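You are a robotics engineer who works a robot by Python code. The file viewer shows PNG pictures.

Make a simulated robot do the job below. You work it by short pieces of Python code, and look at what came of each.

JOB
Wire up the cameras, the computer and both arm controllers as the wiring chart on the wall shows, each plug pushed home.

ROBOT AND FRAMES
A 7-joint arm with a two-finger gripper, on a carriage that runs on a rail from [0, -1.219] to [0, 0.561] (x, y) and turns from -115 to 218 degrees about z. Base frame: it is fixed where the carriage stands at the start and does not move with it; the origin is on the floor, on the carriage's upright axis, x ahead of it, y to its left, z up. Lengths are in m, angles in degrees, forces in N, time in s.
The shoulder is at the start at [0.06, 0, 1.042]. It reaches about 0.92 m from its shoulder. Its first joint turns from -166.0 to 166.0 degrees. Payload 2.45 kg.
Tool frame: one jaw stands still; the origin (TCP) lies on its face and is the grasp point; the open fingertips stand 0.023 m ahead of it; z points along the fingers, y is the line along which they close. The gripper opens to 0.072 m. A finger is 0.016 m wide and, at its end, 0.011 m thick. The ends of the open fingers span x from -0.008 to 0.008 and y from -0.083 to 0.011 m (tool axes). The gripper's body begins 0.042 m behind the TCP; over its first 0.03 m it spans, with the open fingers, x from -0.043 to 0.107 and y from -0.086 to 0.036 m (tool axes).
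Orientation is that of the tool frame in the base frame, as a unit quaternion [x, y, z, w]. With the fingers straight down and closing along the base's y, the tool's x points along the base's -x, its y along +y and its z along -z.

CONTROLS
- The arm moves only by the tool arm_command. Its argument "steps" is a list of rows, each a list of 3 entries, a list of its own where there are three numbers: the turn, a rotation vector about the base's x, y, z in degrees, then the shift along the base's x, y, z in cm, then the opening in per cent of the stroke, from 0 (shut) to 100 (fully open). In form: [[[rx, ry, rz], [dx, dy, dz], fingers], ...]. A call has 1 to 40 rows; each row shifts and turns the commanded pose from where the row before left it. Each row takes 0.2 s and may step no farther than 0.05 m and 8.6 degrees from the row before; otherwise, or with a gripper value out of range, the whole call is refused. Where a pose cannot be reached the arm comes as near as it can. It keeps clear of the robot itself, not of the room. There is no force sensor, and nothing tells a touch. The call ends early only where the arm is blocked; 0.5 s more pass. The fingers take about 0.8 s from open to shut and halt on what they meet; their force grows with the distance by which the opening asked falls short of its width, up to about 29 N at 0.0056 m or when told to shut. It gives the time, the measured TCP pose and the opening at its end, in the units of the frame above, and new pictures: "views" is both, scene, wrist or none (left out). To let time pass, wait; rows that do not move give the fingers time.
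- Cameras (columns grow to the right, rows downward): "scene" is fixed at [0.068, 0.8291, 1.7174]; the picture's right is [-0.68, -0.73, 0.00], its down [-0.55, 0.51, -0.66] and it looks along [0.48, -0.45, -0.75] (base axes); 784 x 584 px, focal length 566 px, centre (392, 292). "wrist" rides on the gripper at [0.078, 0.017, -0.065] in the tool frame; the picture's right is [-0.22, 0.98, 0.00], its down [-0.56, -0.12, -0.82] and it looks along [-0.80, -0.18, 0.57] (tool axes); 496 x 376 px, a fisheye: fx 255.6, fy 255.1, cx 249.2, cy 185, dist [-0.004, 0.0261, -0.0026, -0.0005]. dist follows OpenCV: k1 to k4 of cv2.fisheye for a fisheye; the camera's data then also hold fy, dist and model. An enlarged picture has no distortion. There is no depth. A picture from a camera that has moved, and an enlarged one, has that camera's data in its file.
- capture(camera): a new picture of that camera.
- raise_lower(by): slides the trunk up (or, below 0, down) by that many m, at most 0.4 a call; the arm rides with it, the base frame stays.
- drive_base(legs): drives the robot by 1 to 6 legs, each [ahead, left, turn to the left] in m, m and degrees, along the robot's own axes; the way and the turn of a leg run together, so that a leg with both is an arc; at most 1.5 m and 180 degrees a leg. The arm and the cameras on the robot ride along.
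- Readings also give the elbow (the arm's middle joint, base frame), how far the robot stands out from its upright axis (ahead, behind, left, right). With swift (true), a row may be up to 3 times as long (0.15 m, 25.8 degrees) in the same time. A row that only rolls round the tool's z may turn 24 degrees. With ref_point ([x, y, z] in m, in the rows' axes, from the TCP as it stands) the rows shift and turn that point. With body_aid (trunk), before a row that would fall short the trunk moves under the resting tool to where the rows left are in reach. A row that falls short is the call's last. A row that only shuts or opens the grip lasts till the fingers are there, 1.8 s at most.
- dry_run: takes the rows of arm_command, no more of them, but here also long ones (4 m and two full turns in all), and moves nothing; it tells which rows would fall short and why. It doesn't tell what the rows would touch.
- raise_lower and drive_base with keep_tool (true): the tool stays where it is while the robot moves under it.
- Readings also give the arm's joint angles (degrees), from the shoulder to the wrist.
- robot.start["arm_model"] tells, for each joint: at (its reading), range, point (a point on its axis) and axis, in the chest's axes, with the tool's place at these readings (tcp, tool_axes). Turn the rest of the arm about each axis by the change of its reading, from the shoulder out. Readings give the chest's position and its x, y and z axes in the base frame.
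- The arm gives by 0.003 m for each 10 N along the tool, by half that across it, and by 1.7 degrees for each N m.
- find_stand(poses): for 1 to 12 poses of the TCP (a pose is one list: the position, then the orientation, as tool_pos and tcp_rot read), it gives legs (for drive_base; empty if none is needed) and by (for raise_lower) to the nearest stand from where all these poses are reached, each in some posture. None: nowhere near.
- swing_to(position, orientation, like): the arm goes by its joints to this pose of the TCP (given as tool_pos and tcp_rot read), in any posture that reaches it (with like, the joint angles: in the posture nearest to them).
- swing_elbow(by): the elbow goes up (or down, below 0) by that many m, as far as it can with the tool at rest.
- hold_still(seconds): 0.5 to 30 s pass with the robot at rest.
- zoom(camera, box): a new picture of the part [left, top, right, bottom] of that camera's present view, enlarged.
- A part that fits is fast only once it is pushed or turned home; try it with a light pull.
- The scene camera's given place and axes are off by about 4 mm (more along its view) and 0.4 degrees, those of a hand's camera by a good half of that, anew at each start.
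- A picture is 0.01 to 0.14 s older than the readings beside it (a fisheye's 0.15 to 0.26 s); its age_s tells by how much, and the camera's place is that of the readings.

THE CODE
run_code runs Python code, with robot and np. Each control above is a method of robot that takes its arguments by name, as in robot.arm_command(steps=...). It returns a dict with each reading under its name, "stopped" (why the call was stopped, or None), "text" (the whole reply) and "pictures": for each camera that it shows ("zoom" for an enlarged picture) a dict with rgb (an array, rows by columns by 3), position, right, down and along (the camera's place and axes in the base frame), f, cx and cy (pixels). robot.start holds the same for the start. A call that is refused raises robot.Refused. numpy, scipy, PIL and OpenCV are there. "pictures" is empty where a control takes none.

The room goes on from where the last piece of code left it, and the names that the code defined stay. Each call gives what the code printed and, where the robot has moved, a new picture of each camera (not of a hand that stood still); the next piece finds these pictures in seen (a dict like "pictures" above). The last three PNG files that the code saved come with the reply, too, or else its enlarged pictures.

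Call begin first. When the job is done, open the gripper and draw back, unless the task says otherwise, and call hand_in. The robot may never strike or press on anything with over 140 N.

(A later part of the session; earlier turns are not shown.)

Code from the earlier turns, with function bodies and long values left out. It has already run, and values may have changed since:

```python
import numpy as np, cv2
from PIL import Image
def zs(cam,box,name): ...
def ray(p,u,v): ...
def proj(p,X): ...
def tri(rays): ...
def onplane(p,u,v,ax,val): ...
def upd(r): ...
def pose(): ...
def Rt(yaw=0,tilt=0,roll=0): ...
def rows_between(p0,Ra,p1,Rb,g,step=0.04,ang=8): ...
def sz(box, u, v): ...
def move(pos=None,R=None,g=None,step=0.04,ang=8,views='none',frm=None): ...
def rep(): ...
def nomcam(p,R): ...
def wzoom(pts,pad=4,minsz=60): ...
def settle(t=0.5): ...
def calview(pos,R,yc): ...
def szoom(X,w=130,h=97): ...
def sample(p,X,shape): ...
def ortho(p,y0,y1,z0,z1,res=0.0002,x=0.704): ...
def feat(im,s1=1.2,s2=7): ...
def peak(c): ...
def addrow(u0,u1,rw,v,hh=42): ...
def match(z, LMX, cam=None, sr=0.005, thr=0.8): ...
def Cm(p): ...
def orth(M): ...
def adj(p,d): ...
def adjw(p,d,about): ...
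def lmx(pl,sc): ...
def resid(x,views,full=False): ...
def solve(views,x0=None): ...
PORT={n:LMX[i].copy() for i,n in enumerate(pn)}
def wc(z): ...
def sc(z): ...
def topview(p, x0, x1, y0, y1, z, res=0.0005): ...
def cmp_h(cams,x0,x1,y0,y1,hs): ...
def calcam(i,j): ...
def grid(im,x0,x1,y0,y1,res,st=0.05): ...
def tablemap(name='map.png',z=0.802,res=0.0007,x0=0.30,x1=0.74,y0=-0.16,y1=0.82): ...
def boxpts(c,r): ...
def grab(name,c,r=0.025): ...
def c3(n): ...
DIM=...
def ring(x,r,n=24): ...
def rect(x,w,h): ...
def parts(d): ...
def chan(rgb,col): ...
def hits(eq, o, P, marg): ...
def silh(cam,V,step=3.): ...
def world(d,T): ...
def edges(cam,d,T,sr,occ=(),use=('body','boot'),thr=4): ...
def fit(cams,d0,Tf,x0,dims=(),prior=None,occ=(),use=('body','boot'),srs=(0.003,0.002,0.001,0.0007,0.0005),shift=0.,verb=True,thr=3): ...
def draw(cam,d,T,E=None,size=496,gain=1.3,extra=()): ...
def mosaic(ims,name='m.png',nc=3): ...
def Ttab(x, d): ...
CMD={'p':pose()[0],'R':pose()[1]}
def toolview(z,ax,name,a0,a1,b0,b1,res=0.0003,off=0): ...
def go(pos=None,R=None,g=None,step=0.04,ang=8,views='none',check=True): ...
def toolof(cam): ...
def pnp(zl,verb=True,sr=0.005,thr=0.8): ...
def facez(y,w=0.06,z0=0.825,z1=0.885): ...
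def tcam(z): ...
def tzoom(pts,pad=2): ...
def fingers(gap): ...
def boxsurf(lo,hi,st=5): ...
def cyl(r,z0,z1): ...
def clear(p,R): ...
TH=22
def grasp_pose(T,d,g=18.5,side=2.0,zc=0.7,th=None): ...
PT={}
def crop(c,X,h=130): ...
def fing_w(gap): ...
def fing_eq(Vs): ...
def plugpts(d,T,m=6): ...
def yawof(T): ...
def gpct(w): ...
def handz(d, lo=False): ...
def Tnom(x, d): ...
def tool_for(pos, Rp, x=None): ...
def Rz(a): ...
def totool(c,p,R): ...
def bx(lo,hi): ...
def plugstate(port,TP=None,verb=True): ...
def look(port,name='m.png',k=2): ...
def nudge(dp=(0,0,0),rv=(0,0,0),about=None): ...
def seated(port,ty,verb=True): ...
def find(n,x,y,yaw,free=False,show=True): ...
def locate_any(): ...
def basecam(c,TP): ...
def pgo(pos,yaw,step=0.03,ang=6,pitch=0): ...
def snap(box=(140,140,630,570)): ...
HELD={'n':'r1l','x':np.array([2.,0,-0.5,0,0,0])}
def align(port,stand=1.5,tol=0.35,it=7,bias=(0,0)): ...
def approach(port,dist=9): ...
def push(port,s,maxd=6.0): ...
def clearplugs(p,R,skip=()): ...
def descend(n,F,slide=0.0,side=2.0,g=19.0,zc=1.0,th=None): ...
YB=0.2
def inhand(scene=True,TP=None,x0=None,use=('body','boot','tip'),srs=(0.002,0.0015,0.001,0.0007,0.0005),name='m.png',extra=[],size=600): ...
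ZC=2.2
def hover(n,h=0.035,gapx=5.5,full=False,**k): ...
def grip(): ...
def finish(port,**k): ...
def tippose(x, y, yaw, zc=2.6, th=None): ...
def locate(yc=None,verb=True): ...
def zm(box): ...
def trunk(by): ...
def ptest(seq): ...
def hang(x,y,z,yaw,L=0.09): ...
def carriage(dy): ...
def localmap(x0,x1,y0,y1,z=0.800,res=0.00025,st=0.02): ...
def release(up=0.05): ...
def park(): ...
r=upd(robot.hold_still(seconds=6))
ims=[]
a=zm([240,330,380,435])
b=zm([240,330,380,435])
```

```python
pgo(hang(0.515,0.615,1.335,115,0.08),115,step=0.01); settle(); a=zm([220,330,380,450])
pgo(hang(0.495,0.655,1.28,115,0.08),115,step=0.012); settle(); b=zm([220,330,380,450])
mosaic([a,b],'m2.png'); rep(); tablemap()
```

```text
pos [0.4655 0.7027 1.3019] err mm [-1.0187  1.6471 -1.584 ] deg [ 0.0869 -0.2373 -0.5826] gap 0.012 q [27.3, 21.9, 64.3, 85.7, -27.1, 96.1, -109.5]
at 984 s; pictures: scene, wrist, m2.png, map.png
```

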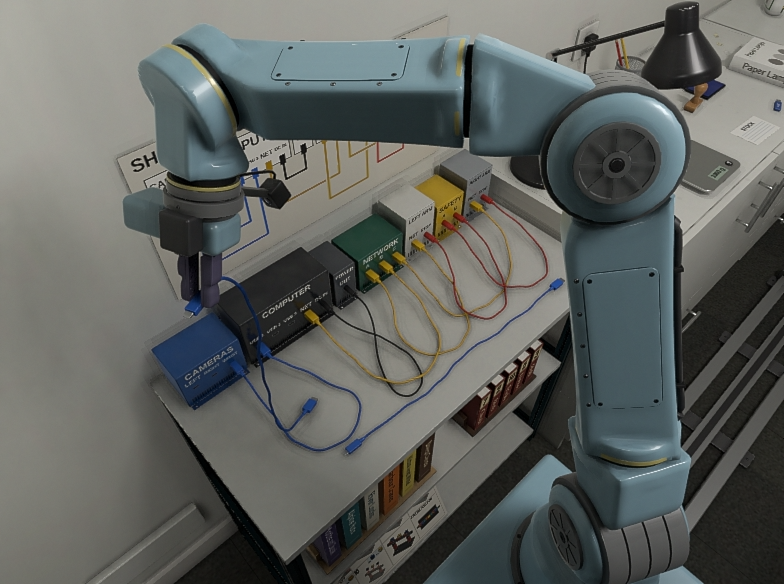

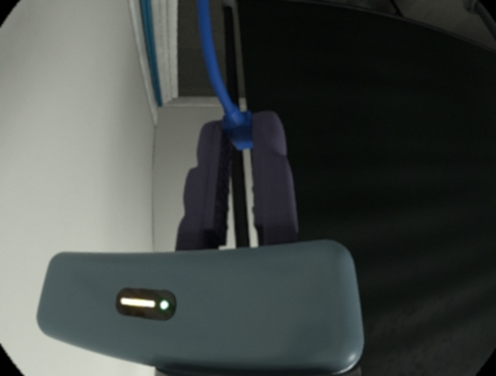

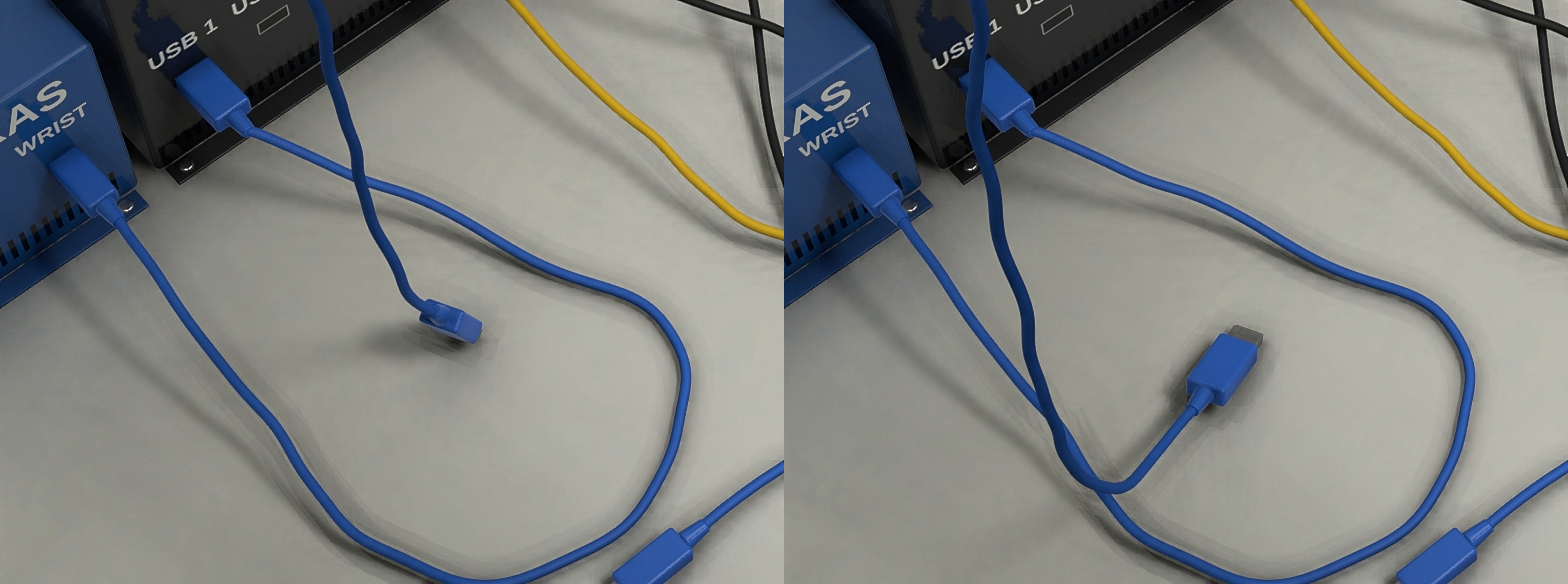

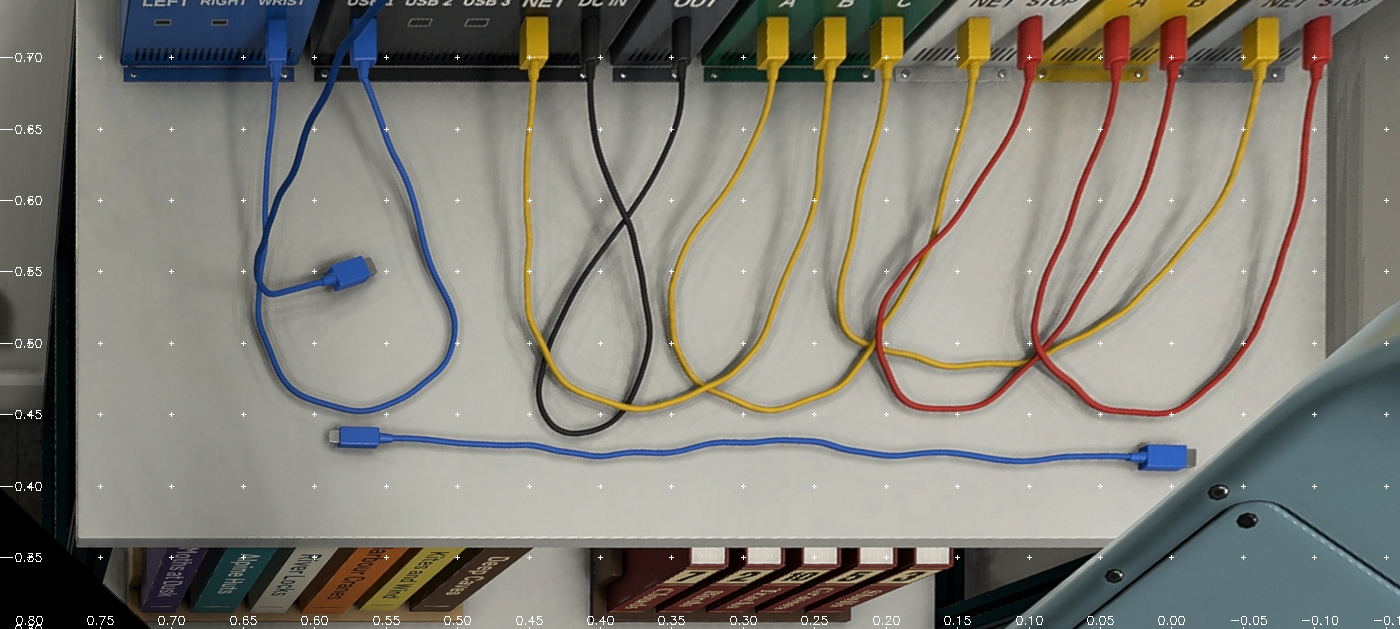

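```python
pgo(hang(0.43,0.69,1.19,115,0.08),115,step=0.015); 
pgo(hang(0.41,0.72,1.13,85,0.08),85,step=0.015,ang=5); settle(); rep(); tablemap()
```

```text
pos [0.4074 0.7743 1.1526] err mm [-0.8609 -0.1236 -0.384 ] deg [-0.207   0.0109 -0.5327] gap 0.012 q [12.4, 16.8, 52.8, 115.7, -7.8, 45.3, -61.9]
at 989 s; pictures: scene, wrist, map.png
```

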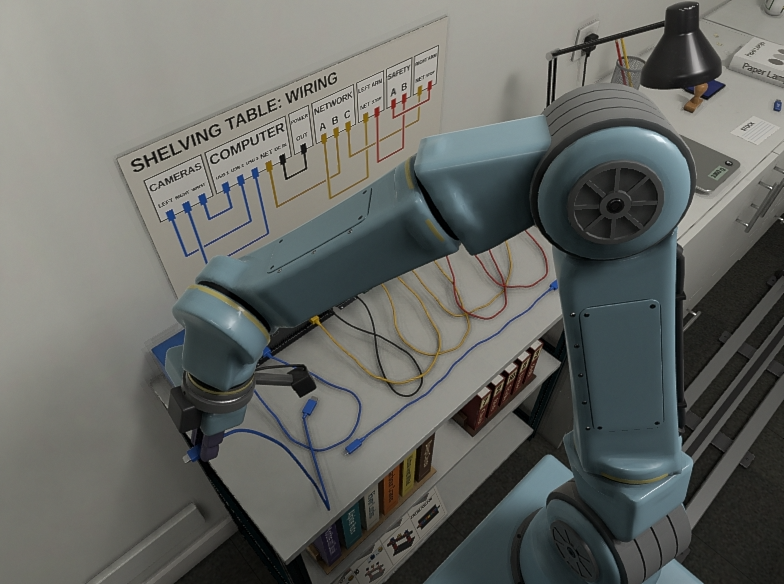

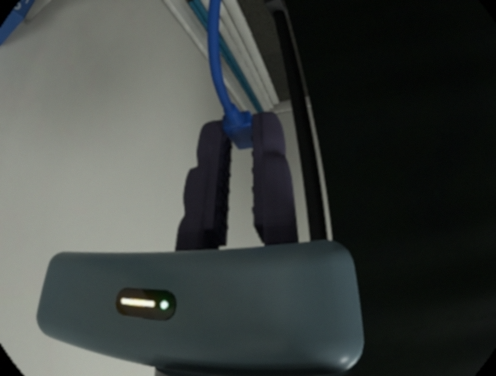

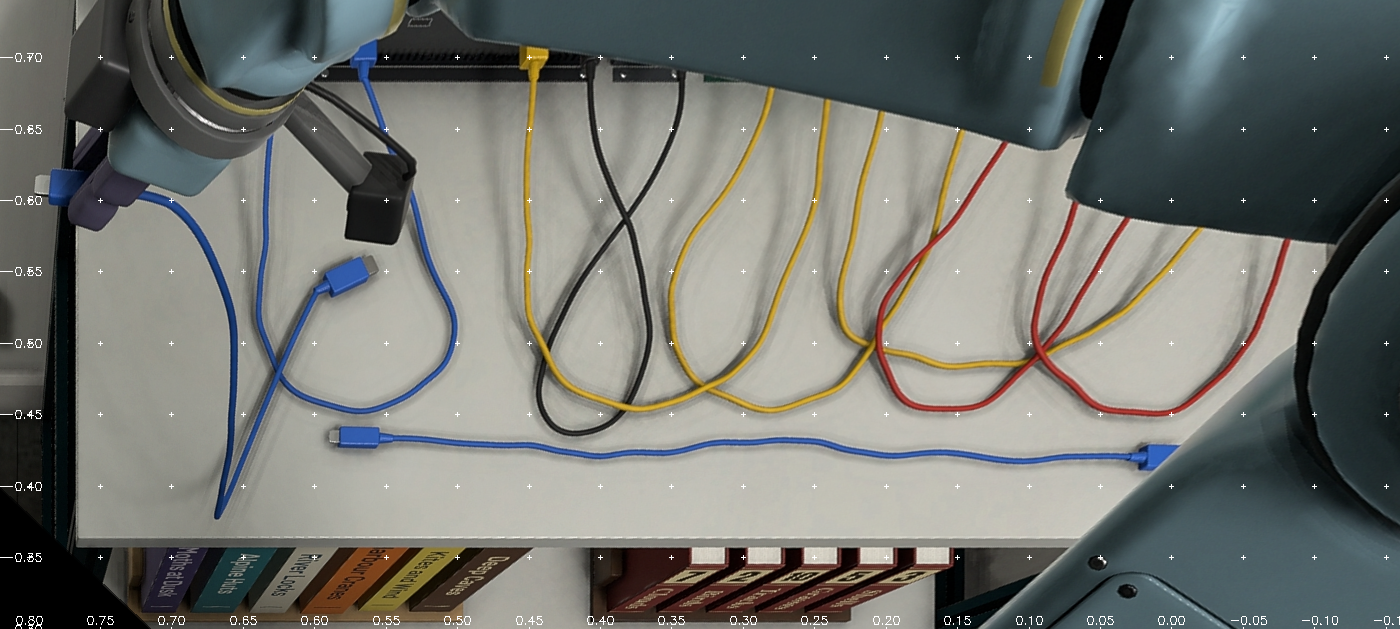

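```python
pgo([0.53,0.78,1.07],50,step=0.02,ang=6)
trunk(-0.15)
pgo([0.61,0.73,0.97],20,step=0.02,ang=6); settle(); rep(); tablemap()
```

```text
[-0.429, 0.161] [-3.8, 16.0, 30.7, 94.7, -17.5, 59.0, -32.9] [ 0.2  0.3 -1.4]
pos [0.5826 0.7265 0.9906] err mm [-0.7846 -0.5975 -2.084 ] deg [ 0.0408  0.1176 -0.3882] gap 0.012 q [-13.3, 25.6, 14.9, 96.6, -25.2, 43.5, 3.9]
at 996 s; pictures: scene, wrist, map.png
```

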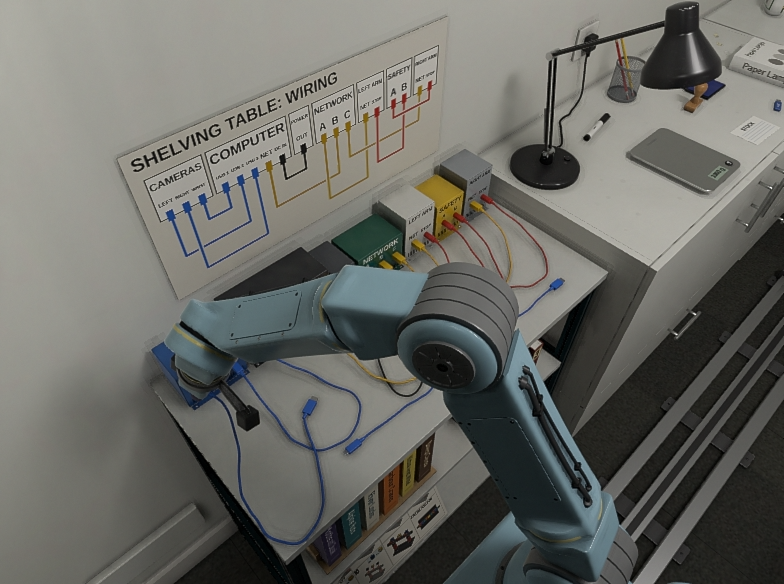

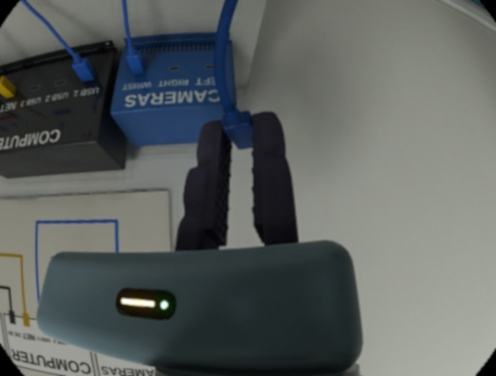

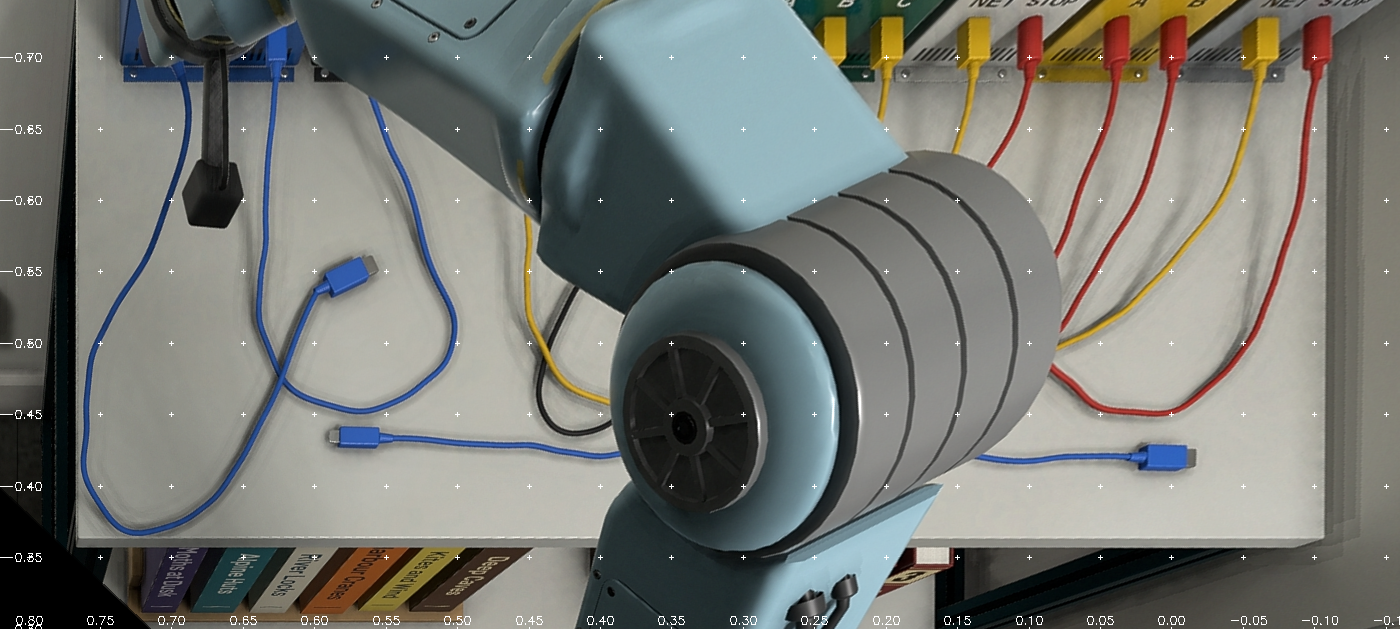

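```python
pgo([0.605,0.70,0.885],40,step=0.02); settle(); rep()
TP,nn=locate_any(); print(nn,np.round((TP[0]-CMD['p'])*1000,2))
F=inhand(TP=TP)
```

```text
pos [0.5808 0.6885 0.9061] err mm [-0.2286  0.6928 -2.284 ] deg [-0.1052  0.1773 -0.6155] gap 0.012 q [1.0, 32.0, 25.5, 105.5, -20.8, 28.9, -17.0]
pnp n 15 med 0.041 corr [-0.58 -0.53 -0.83] [-0.06 -0.01 -0.01]
15 [-0.65  0.   -1.6 ]
fit n 72 med mm 0.019 x [ 0.92  0.31 -1.55  0.05 -0.54  0.  ] sd [0.88 0.2  0.33 0.22 0.53 0.47]
at 998 s; pictures: scene, wrist, m.png
```

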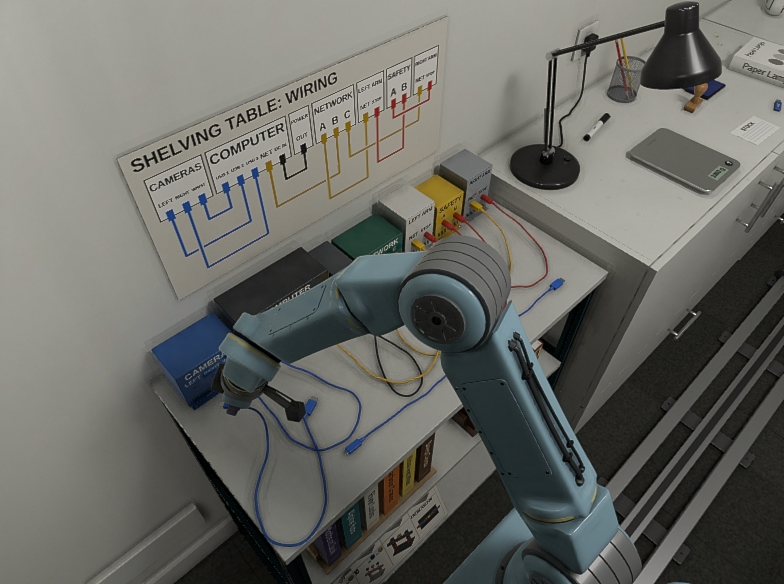

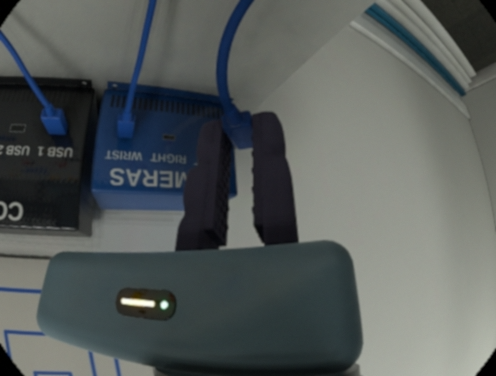

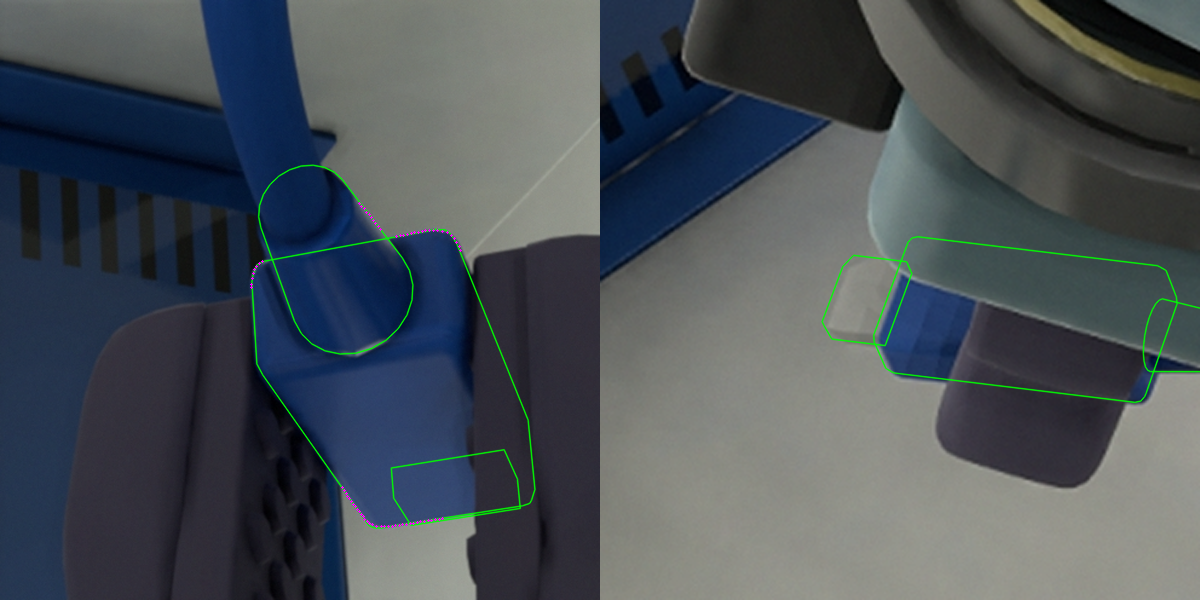

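```python
pgo([0.62,0.69,0.885],62,step=0.02); settle(); rep()
TP,nn=locate_any(); print(nn,np.round((TP[0]-CMD['p'])*1000,2))
F=inhand(TP=TP)
```

```text
pos [0.6004 0.6702 0.9076] err mm [-1.7813  0.7743 -0.184 ] deg [ 0.068  -0.2397 -0.4878] gap 0.012 q [14.0, 38.8, 39.4, 99.2, -24.2, 39.0, -45.5]
pnp n 14 med 0.052 corr [-0.52 -0.82  0.37] [-0.16 -0.06  0.04]
14 [-1.15 -0.27 -1.45]
fit n 153 med mm 0.075 x [ 0.08  0.7  -1.36  0.3   0.22 -0.11] sd [0.06 0.08 0.1  0.2  0.28 0.47]
at 1000 s; pictures: scene, wrist, m.png
```

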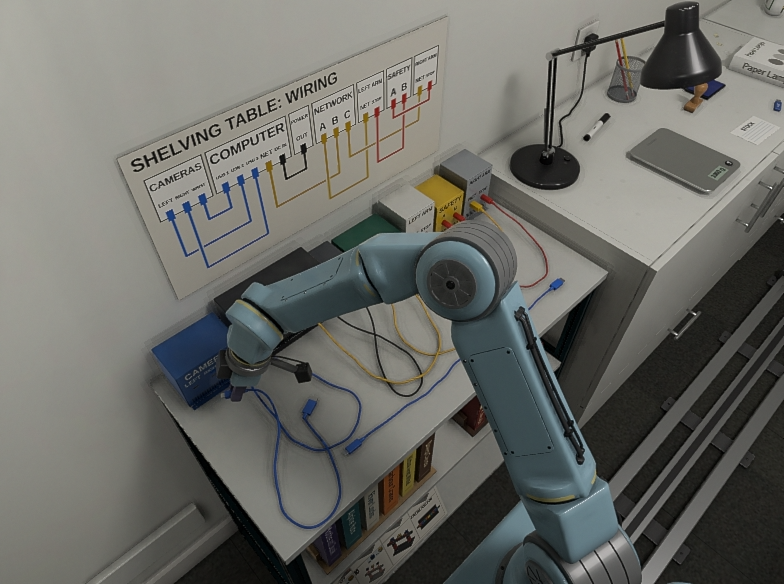

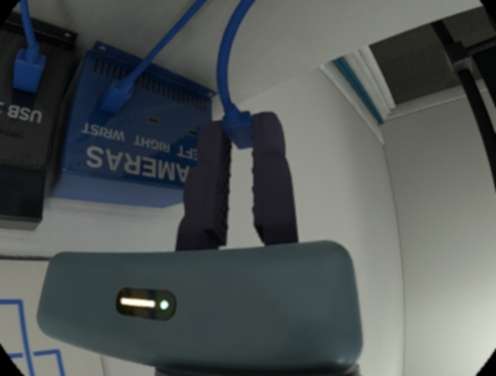

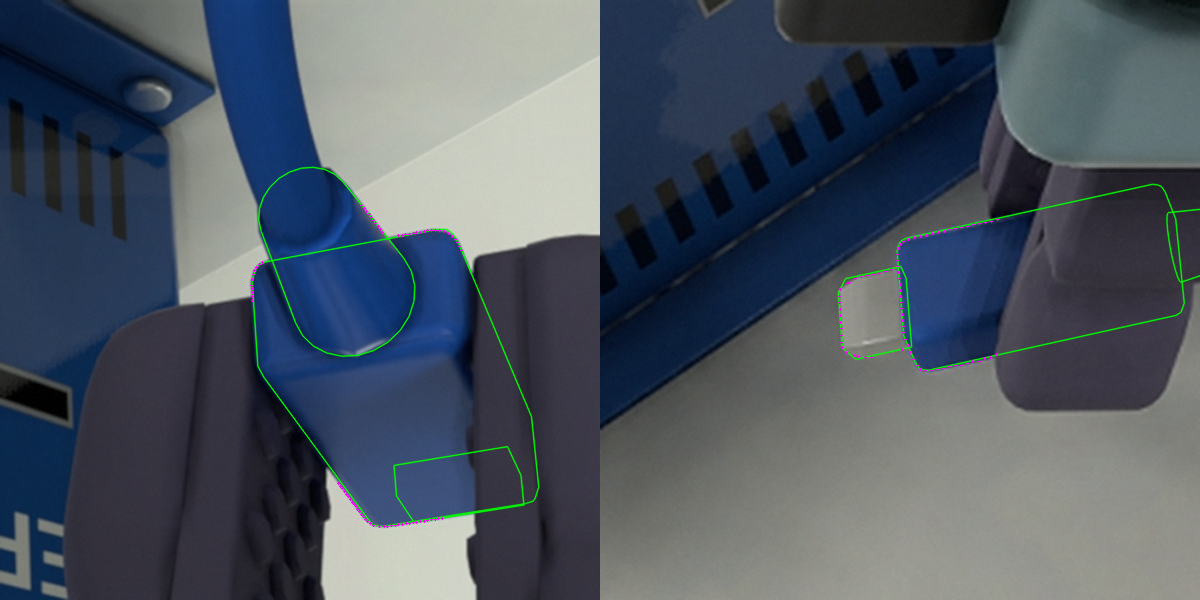

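```python
print(YB); HELD['x']=F['x'].copy()
pgo([0.64,0.6735,0.885],5,step=0.02,ang=7); approach('RIGHT'); s=plugstate('RIGHT'); look('RIGHT','m2.png'); rep()
print('clear',clear(*tool_for(PORT['RIGHT'],np.eye(3))),clearplugs(*tool_for(PORT['RIGHT'],np.eye(3))))
```

```text
0.2
n 13 tip-port [-10.09  -1.03  -1.17] ang [-0.14  0.03 -0.56] shoulder -16.79 true-cmd [-1.02 -0.66 -1.17] gap 0.012
pos [0.6532 0.6784 0.8649] err mm [-0.1109 -0.8882 -0.8626] deg [-0.1555  0.0687 -0.6457] gap 0.012 q [-20.9, 40.6, -2.7, 93.1, -20.6, 30.1, 22.9]
clear 23.1 [('WRIST', 4.5), ('USB1', 56.8)]
at 1005 s; pictures: scene, wrist, m2.png
```

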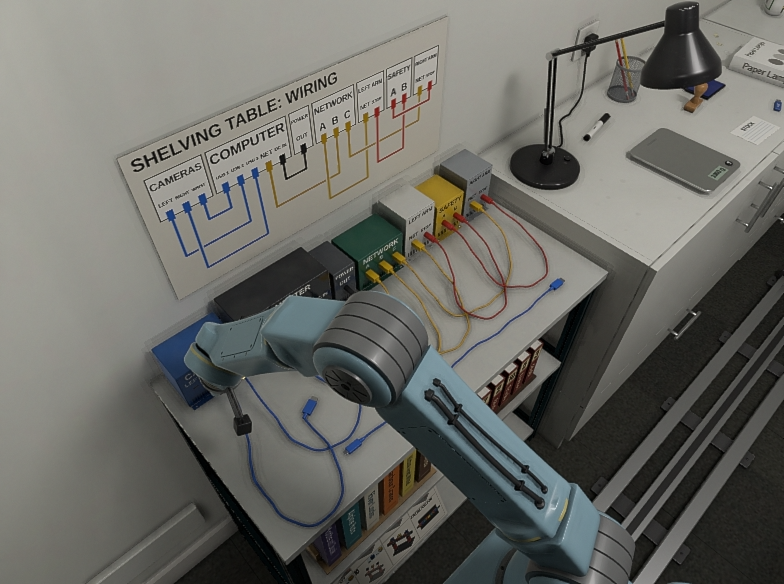

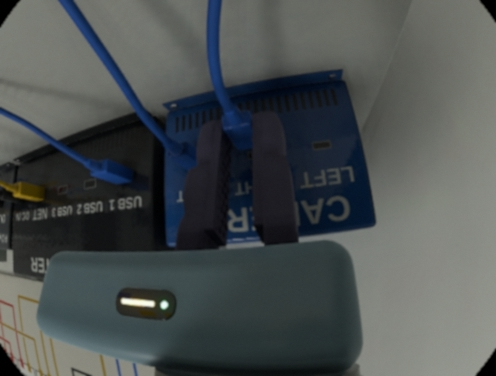

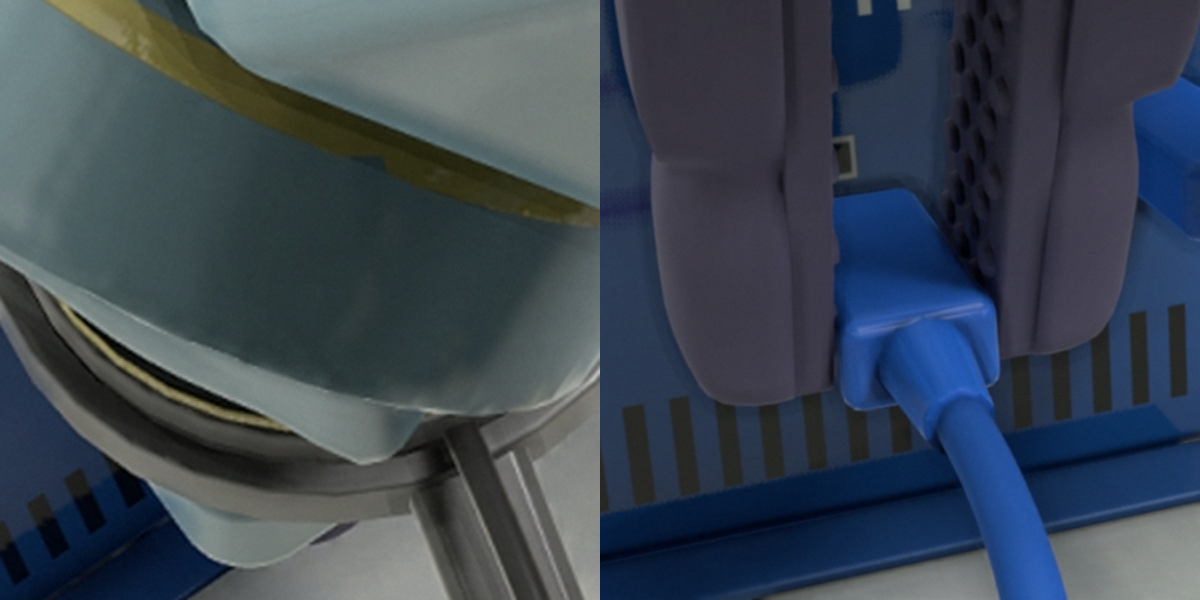

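```python
res=finish('RIGHT',tol=0.3,bias=(0.5,0.4)); print(res)
```

```text
clear 23.1 [('WRIST', 4.5), ('USB1', 56.8)]
n 13 tip-port [-10.09  -1.03  -1.17] ang [-0.14  0.03 -0.56] shoulder -16.79 true-cmd [-1.02 -0.66 -1.17] gap 0.012
n 15 tip-port [-2.64  0.71 -0.19] ang [-0.16  0.03 -0.1 ] shoulder -9.34 true-cmd [-1.45 -0.38 -1.76] gap 0.012
n 15 tip-port [-1.26  0.8   0.51] ang [-0.12  0.03 -0.07] shoulder -7.96 true-cmd [-1.21 -0.16 -1.52] gap 0.012
n 15 tip-port [-1.26  0.8   0.52] ang [-0.12  0.03 -0.07] shoulder -7.96 true-cmd [-0.97  0.08 -1.43] gap 0.012
n 15 tip-port [-1.26  0.81  0.52] ang [-0.12  0.03 -0.07] shoulder -7.96 true-cmd [-0.73  0.32 -1.33] gap 0.012
n 15 tip-port [-1.2   0.12  0.44] ang [-0.16 -0.01 -0.11] shoulder -7.90 true-cmd [-0.44 -0.08 -1.34] gap 0.012
n 15 tip-port [-2.05  1.    0.37] ang [-0.14  0.   -0.1 ] shoulder -8.75 true-cmd [-0.99  0.48 -1.37] gap 0.012
n 15 tip-port [-0.31  0.64  0.45] ang [-0.15 -0.   -0.11] shoulder -7.01 true-cmd [-1.3   0.53 -1.32] gap 0.012
n 15 tip-port [0.75 0.61 0.47] ang [-0.11  0.16 -0.04] shoulder -5.95 true-cmd [-1.68  0.45 -1.21] gap 0.0116
n 15 tip-port [1.13 0.51 0.46] ang [-0.09  0.26 -0.09] shoulder -5.57 true-cmd [-2.75  0.36 -1.15] gap 0.0116
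n 15 tip-port [2.04 0.45 0.49] ang [-0.1   0.39 -0.15] shoulder -4.66 true-cmd [-3.28  0.33 -1.05] gap 0.0116
n 15 tip-port [2.45 0.39 0.49] ang [-0.09  0.48 -0.19] shoulder -4.25 true-cmd [-4.33  0.3  -1.  ] gap 0.0116
n 15 tip-port [3.36 0.26 0.45] ang [-0.11  0.7  -0.28] shoulder -3.34 true-cmd [-4.83  0.23 -0.92] gap 0.0116
n 15 tip-port [6.04 0.25 0.5 ] ang [-0.08 -0.33  0.04] shoulder -0.65 true-cmd [-3.65  0.03 -0.58] gap 0.0119
n 15 tip-port [6.52 0.25 0.51] ang [-0.05 -0.2   0.02] shoulder -0.18 true-cmd [-4.42  0.02 -0.48] gap 0.0119
n 15 tip-port [6.54 0.24 0.5 ] ang [-0.01 -0.15  0.04] shoulder -0.16 true-cmd [-5.68 -0.01 -0.47] gap 0.0119
n 15 tip-port [6.64 0.23 0.47] ang [-0.05  0.07 -0.05] shoulder -0.06 true-cmd [-6.78  0.05 -0.38] gap 0.0119
HOME -0.06
n 15 tip-port [6.64 0.24 0.51] ang [ 0.01 -0.02  0.02] shoulder -0.06 true-cmd [-1.28 -0.01 -1.26] gap 0.012
n 15 tip-port [6.63 0.24 0.5 ] ang [-0.03 -0.02  0.01] shoulder -0.07 true-cmd [-0.48  0.02 -1.27] gap 0.012
n 15 tip-port [6.53 0.24 0.5 ] ang [-0.02  0.14 -0.05] shoulder -0.17 true-cmd [-2.12  0.04 -1.18] gap 0.012
RIGHT shoulder mm 0.05 [-0.38  1.11] med 0.12
home
at 1030 s; pictures: scene, wrist, m2.png, map.png
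```

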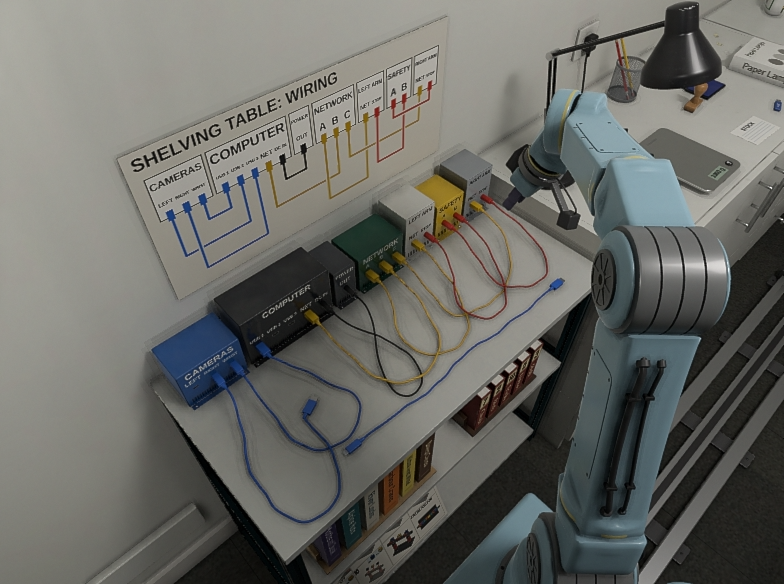

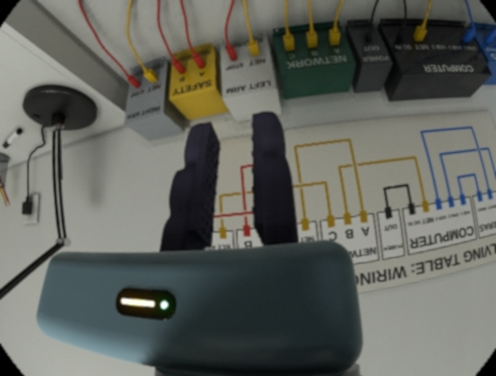

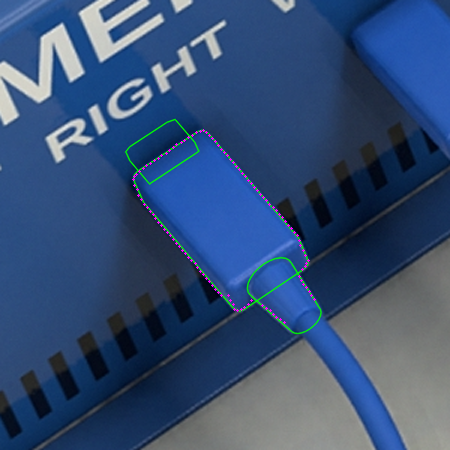

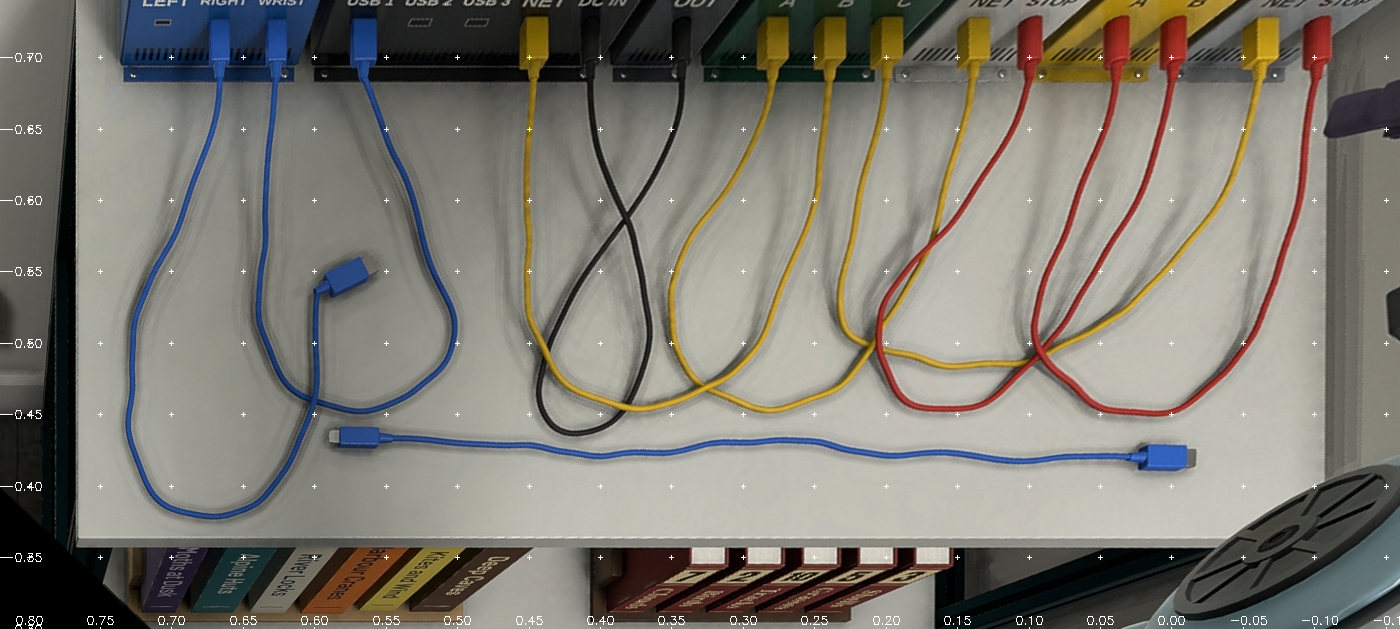

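```python
im=find('b1r',0.5525,0.565,-63); Image.fromarray(im).save('m2.png')
T=PT['b1r']; yw=yawof(T); print(np.round(T[0],4),yw)
p,R=grasp_pose(T,DIM['A'],zc=ZC); print(clear(p,R),clearplugs(p,R))
go([0.50,0.45,1.02],Rt(-30,TH)); go(np.r_[p[:2],0.92],Rt(yw,TH))
F=hover('b1r')
```

```text
fit n 133 med mm 0.047 x [552.1  565.69 -64.41] sd [0.07 0.06 0.19]
[0.5521 0.5657 0.8019] -64.4127678571311
111.3 [('USB1', 81.4), ('WRIST', 81.8)]
clear 111.3 [('USB1', 81.4), ('WRIST', 81.8)]
pos [0.5495 0.5953 0.8589] err mm [-0.4212  2.037  -1.084 ] deg [ 0.0039 -0.1683 -0.7683] gap 0.0219 q [-19.2, 34.0, -0.5, 108.5, -47.0, 46.9, 99.0]
pnp n 20 med 0.053 corr [ 0.79  0.47 -1.15] [ 0.16 -0.1  -0.25]
true-cmd [ 1.23  0.81 -1.87]
fit n 228 med mm 0.089 x [552.81 565.32 -64.52  -1.26  -0.36   0.38] sd [0.08 0.07 0.17 0.18 0.43 0.84]
scene est [552.1 565.7 801.9] -64.4
at 1035 s; pictures: scene, wrist, m2.png, m.png
```

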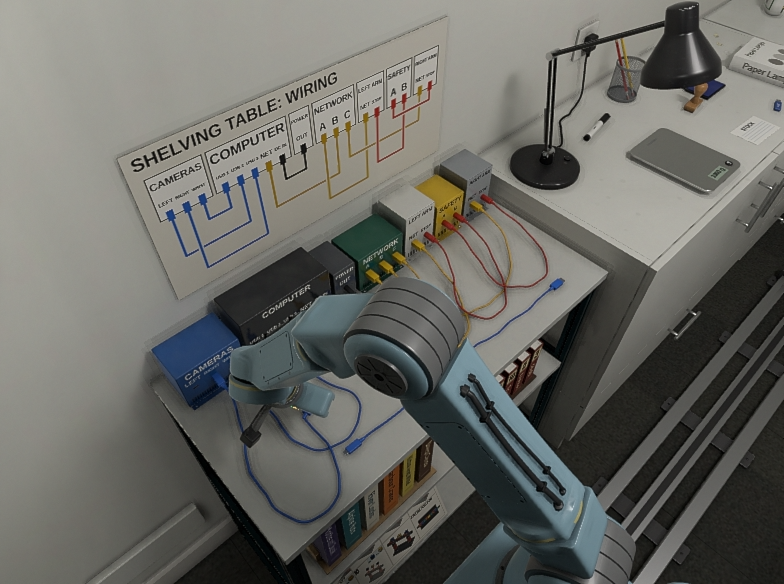

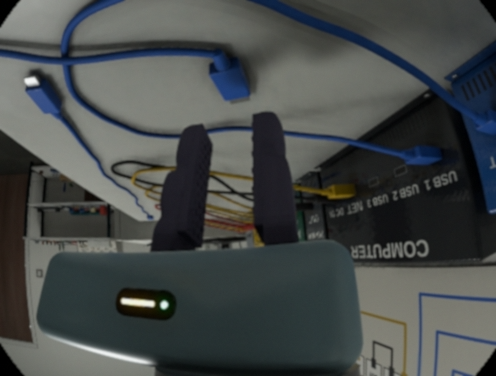

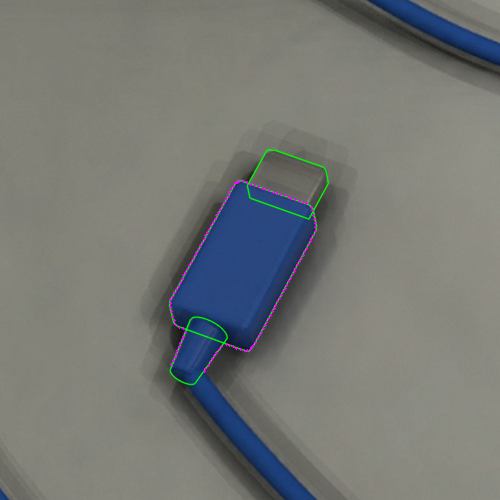

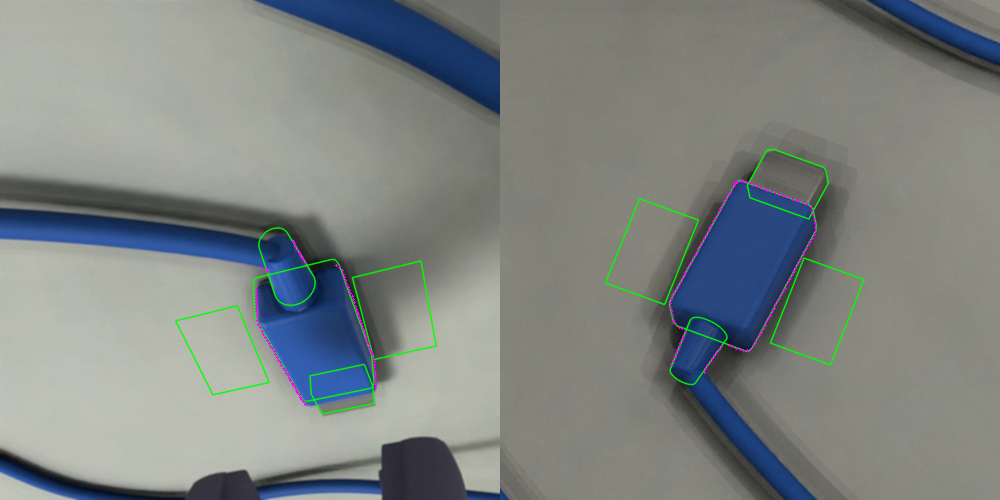

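```python
F['T']=((F['T'][0]+PT['b1r'][0])/2,PT['b1r'][1])
a=descend('b1r',F,zc=ZC-0.2); Image.fromarray(a).save('m2.png')
grip(); go(CMD['p']+[0,0,0.03],step=0.015); rep()
```

```text
pos [0.548  0.5945 0.8253] err mm [-1.3001  1.6349  0.716 ] deg [-0.098  -0.0782 -0.6314] gap 0.0219 q [-20.4, 37.5, -2.0, 109.7, -47.8, 42.0, 103.6]
pnp n 17 med 0.048 corr [ 1.25 -0.58 -0.22] [ 0.15 -0.06 -0.31]
true-cmd [0.69 1.4  0.1 ]
gap 0.0149 W 15.8
pos [0.5493 0.594  0.8537] err mm [ 0.0999  1.1349 -0.884 ] deg [-0.0381  0.017  -0.6432] gap 0.0149 q [-19.8, 34.3, -1.1, 108.8, -46.7, 46.2, 99.2]
at 1039 s; pictures: scene, wrist, m2.png
```

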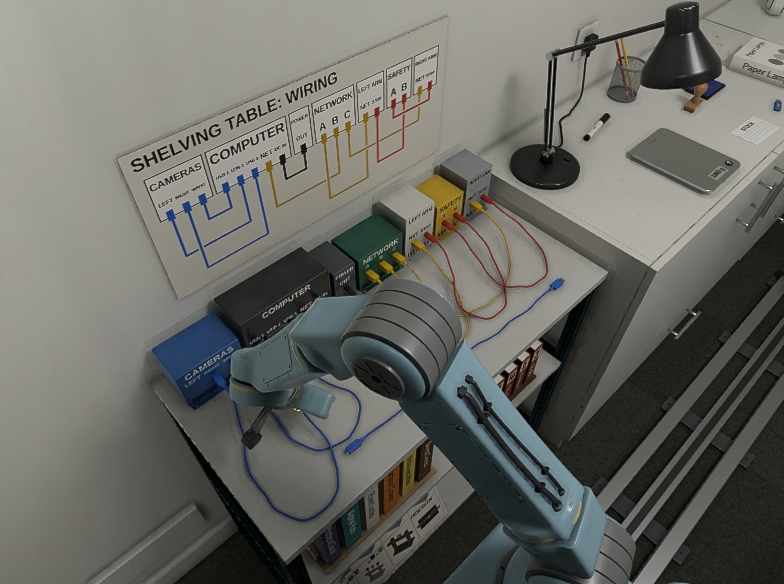

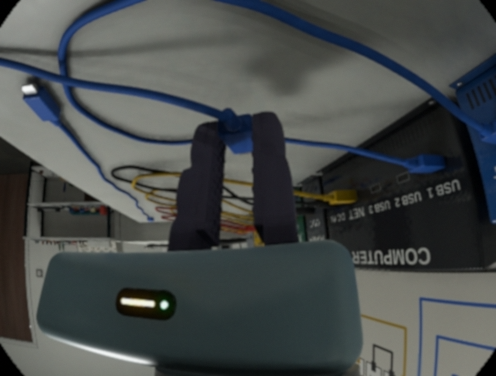

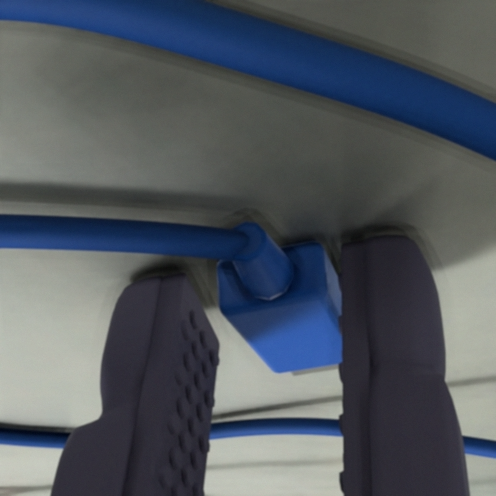

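```python
pgo([0.57,0.55,0.92],-35,step=0.02); pgo([0.64,0.40,0.95],-20,step=0.025); 
pgo([0.645,0.50,0.90],42,step=0.02); settle(); rep()
TP,nn=locate_any(); print(nn,np.round((TP[0]-CMD['p'])*1000,2))
F=inhand(TP=TP)
```

```text
pos [0.6215 0.4887 0.9227] err mm [1.2752 0.4772 0.166 ] deg [ 0.1206 -0.1415 -0.5881] gap 0.0149 q [38.5, 39.8, 48.8, 99.6, -34.7, 42.4, -36.9]
pnp n 27 med 0.068 corr [-0.45 -0.5   0.28] [-0.08 -0.06  0.04]
27 [ 0.89 -0.46 -0.46]
fit n 181 med mm 0.082 x [ 2.12  0.46 -1.21 -0.2   0.52 -0.12] sd [0.06 0.08 0.08 0.21 0.2  0.42]
at 1046 s; pictures: scene, wrist, m.png
```

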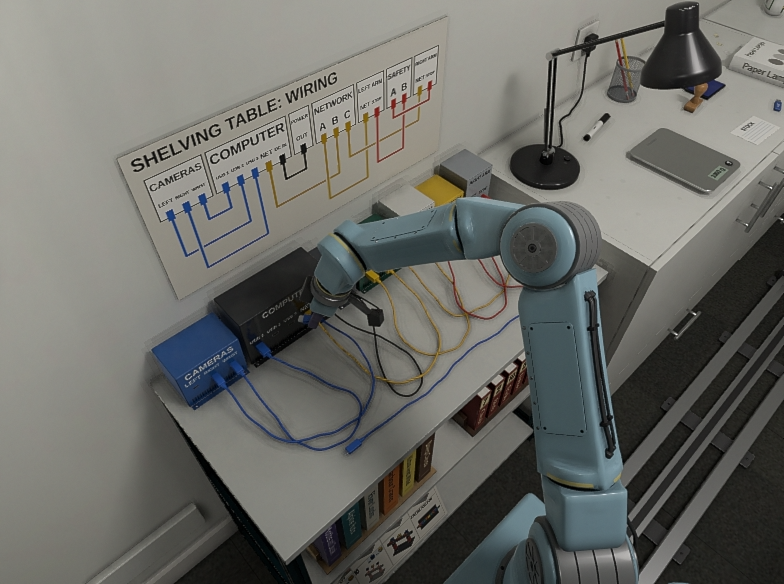

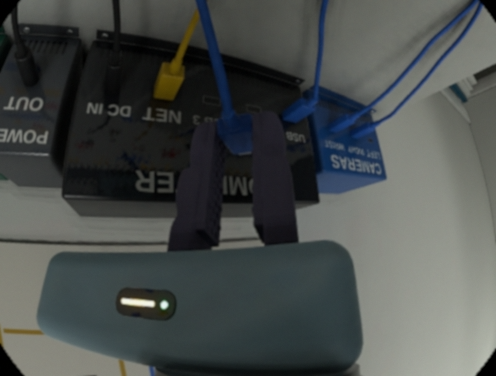

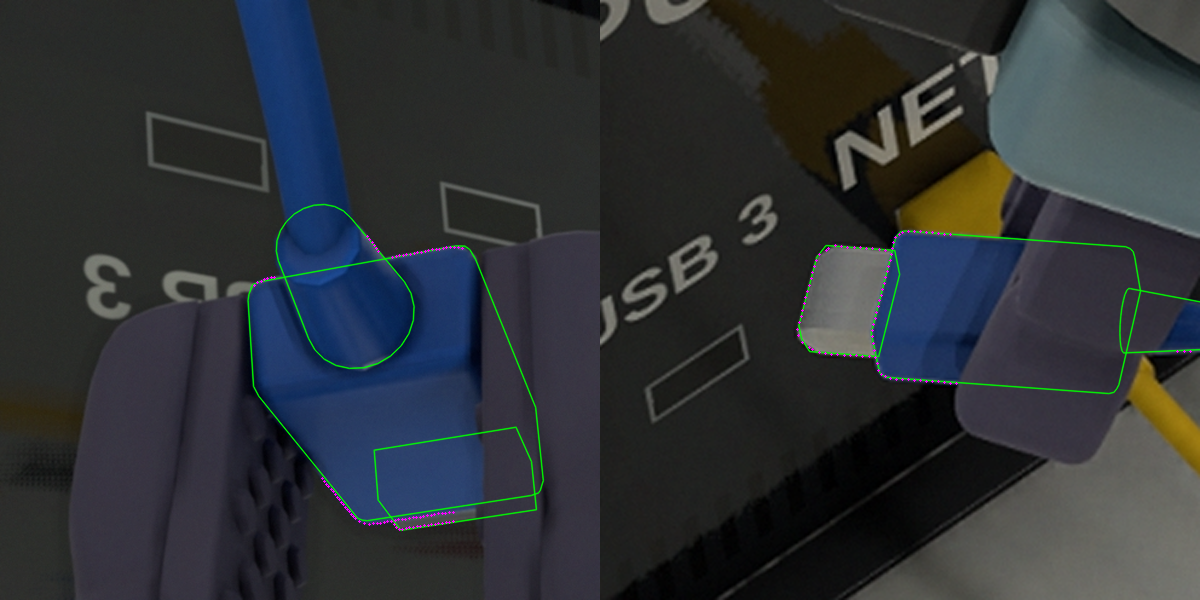

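```python
HELD['x']=F['x'].copy()
pgo([0.65,0.5016,0.89],5,step=0.02,ang=7); approach('USB3'); s=plugstate('USB3'); look('USB3','m2.png'); rep()
print('clear',clear(*tool_for(PORT['USB3'],np.eye(3))),clearplugs(*tool_for(PORT['USB3'],np.eye(3))))
```

```text
n 17 tip-port [-8.27 -0.12 -0.35] ang [-0.27 -0.12 -0.36] shoulder -17.27 true-cmd [ 0.73  0.21 -0.46] gap 0.0149
pos [0.6492 0.5093 0.8641] err mm [-0.2297  0.8203  0.5626] deg [-0.1869 -0.0804 -0.4423] gap 0.0149 q [9.7, 37.8, 15.7, 101.0, -34.6, 25.0, 19.1]
clear 8.3 [('CNET', 5.1), ('DC', 44.6)]
at 1050 s; pictures: scene, wrist, m2.png
```

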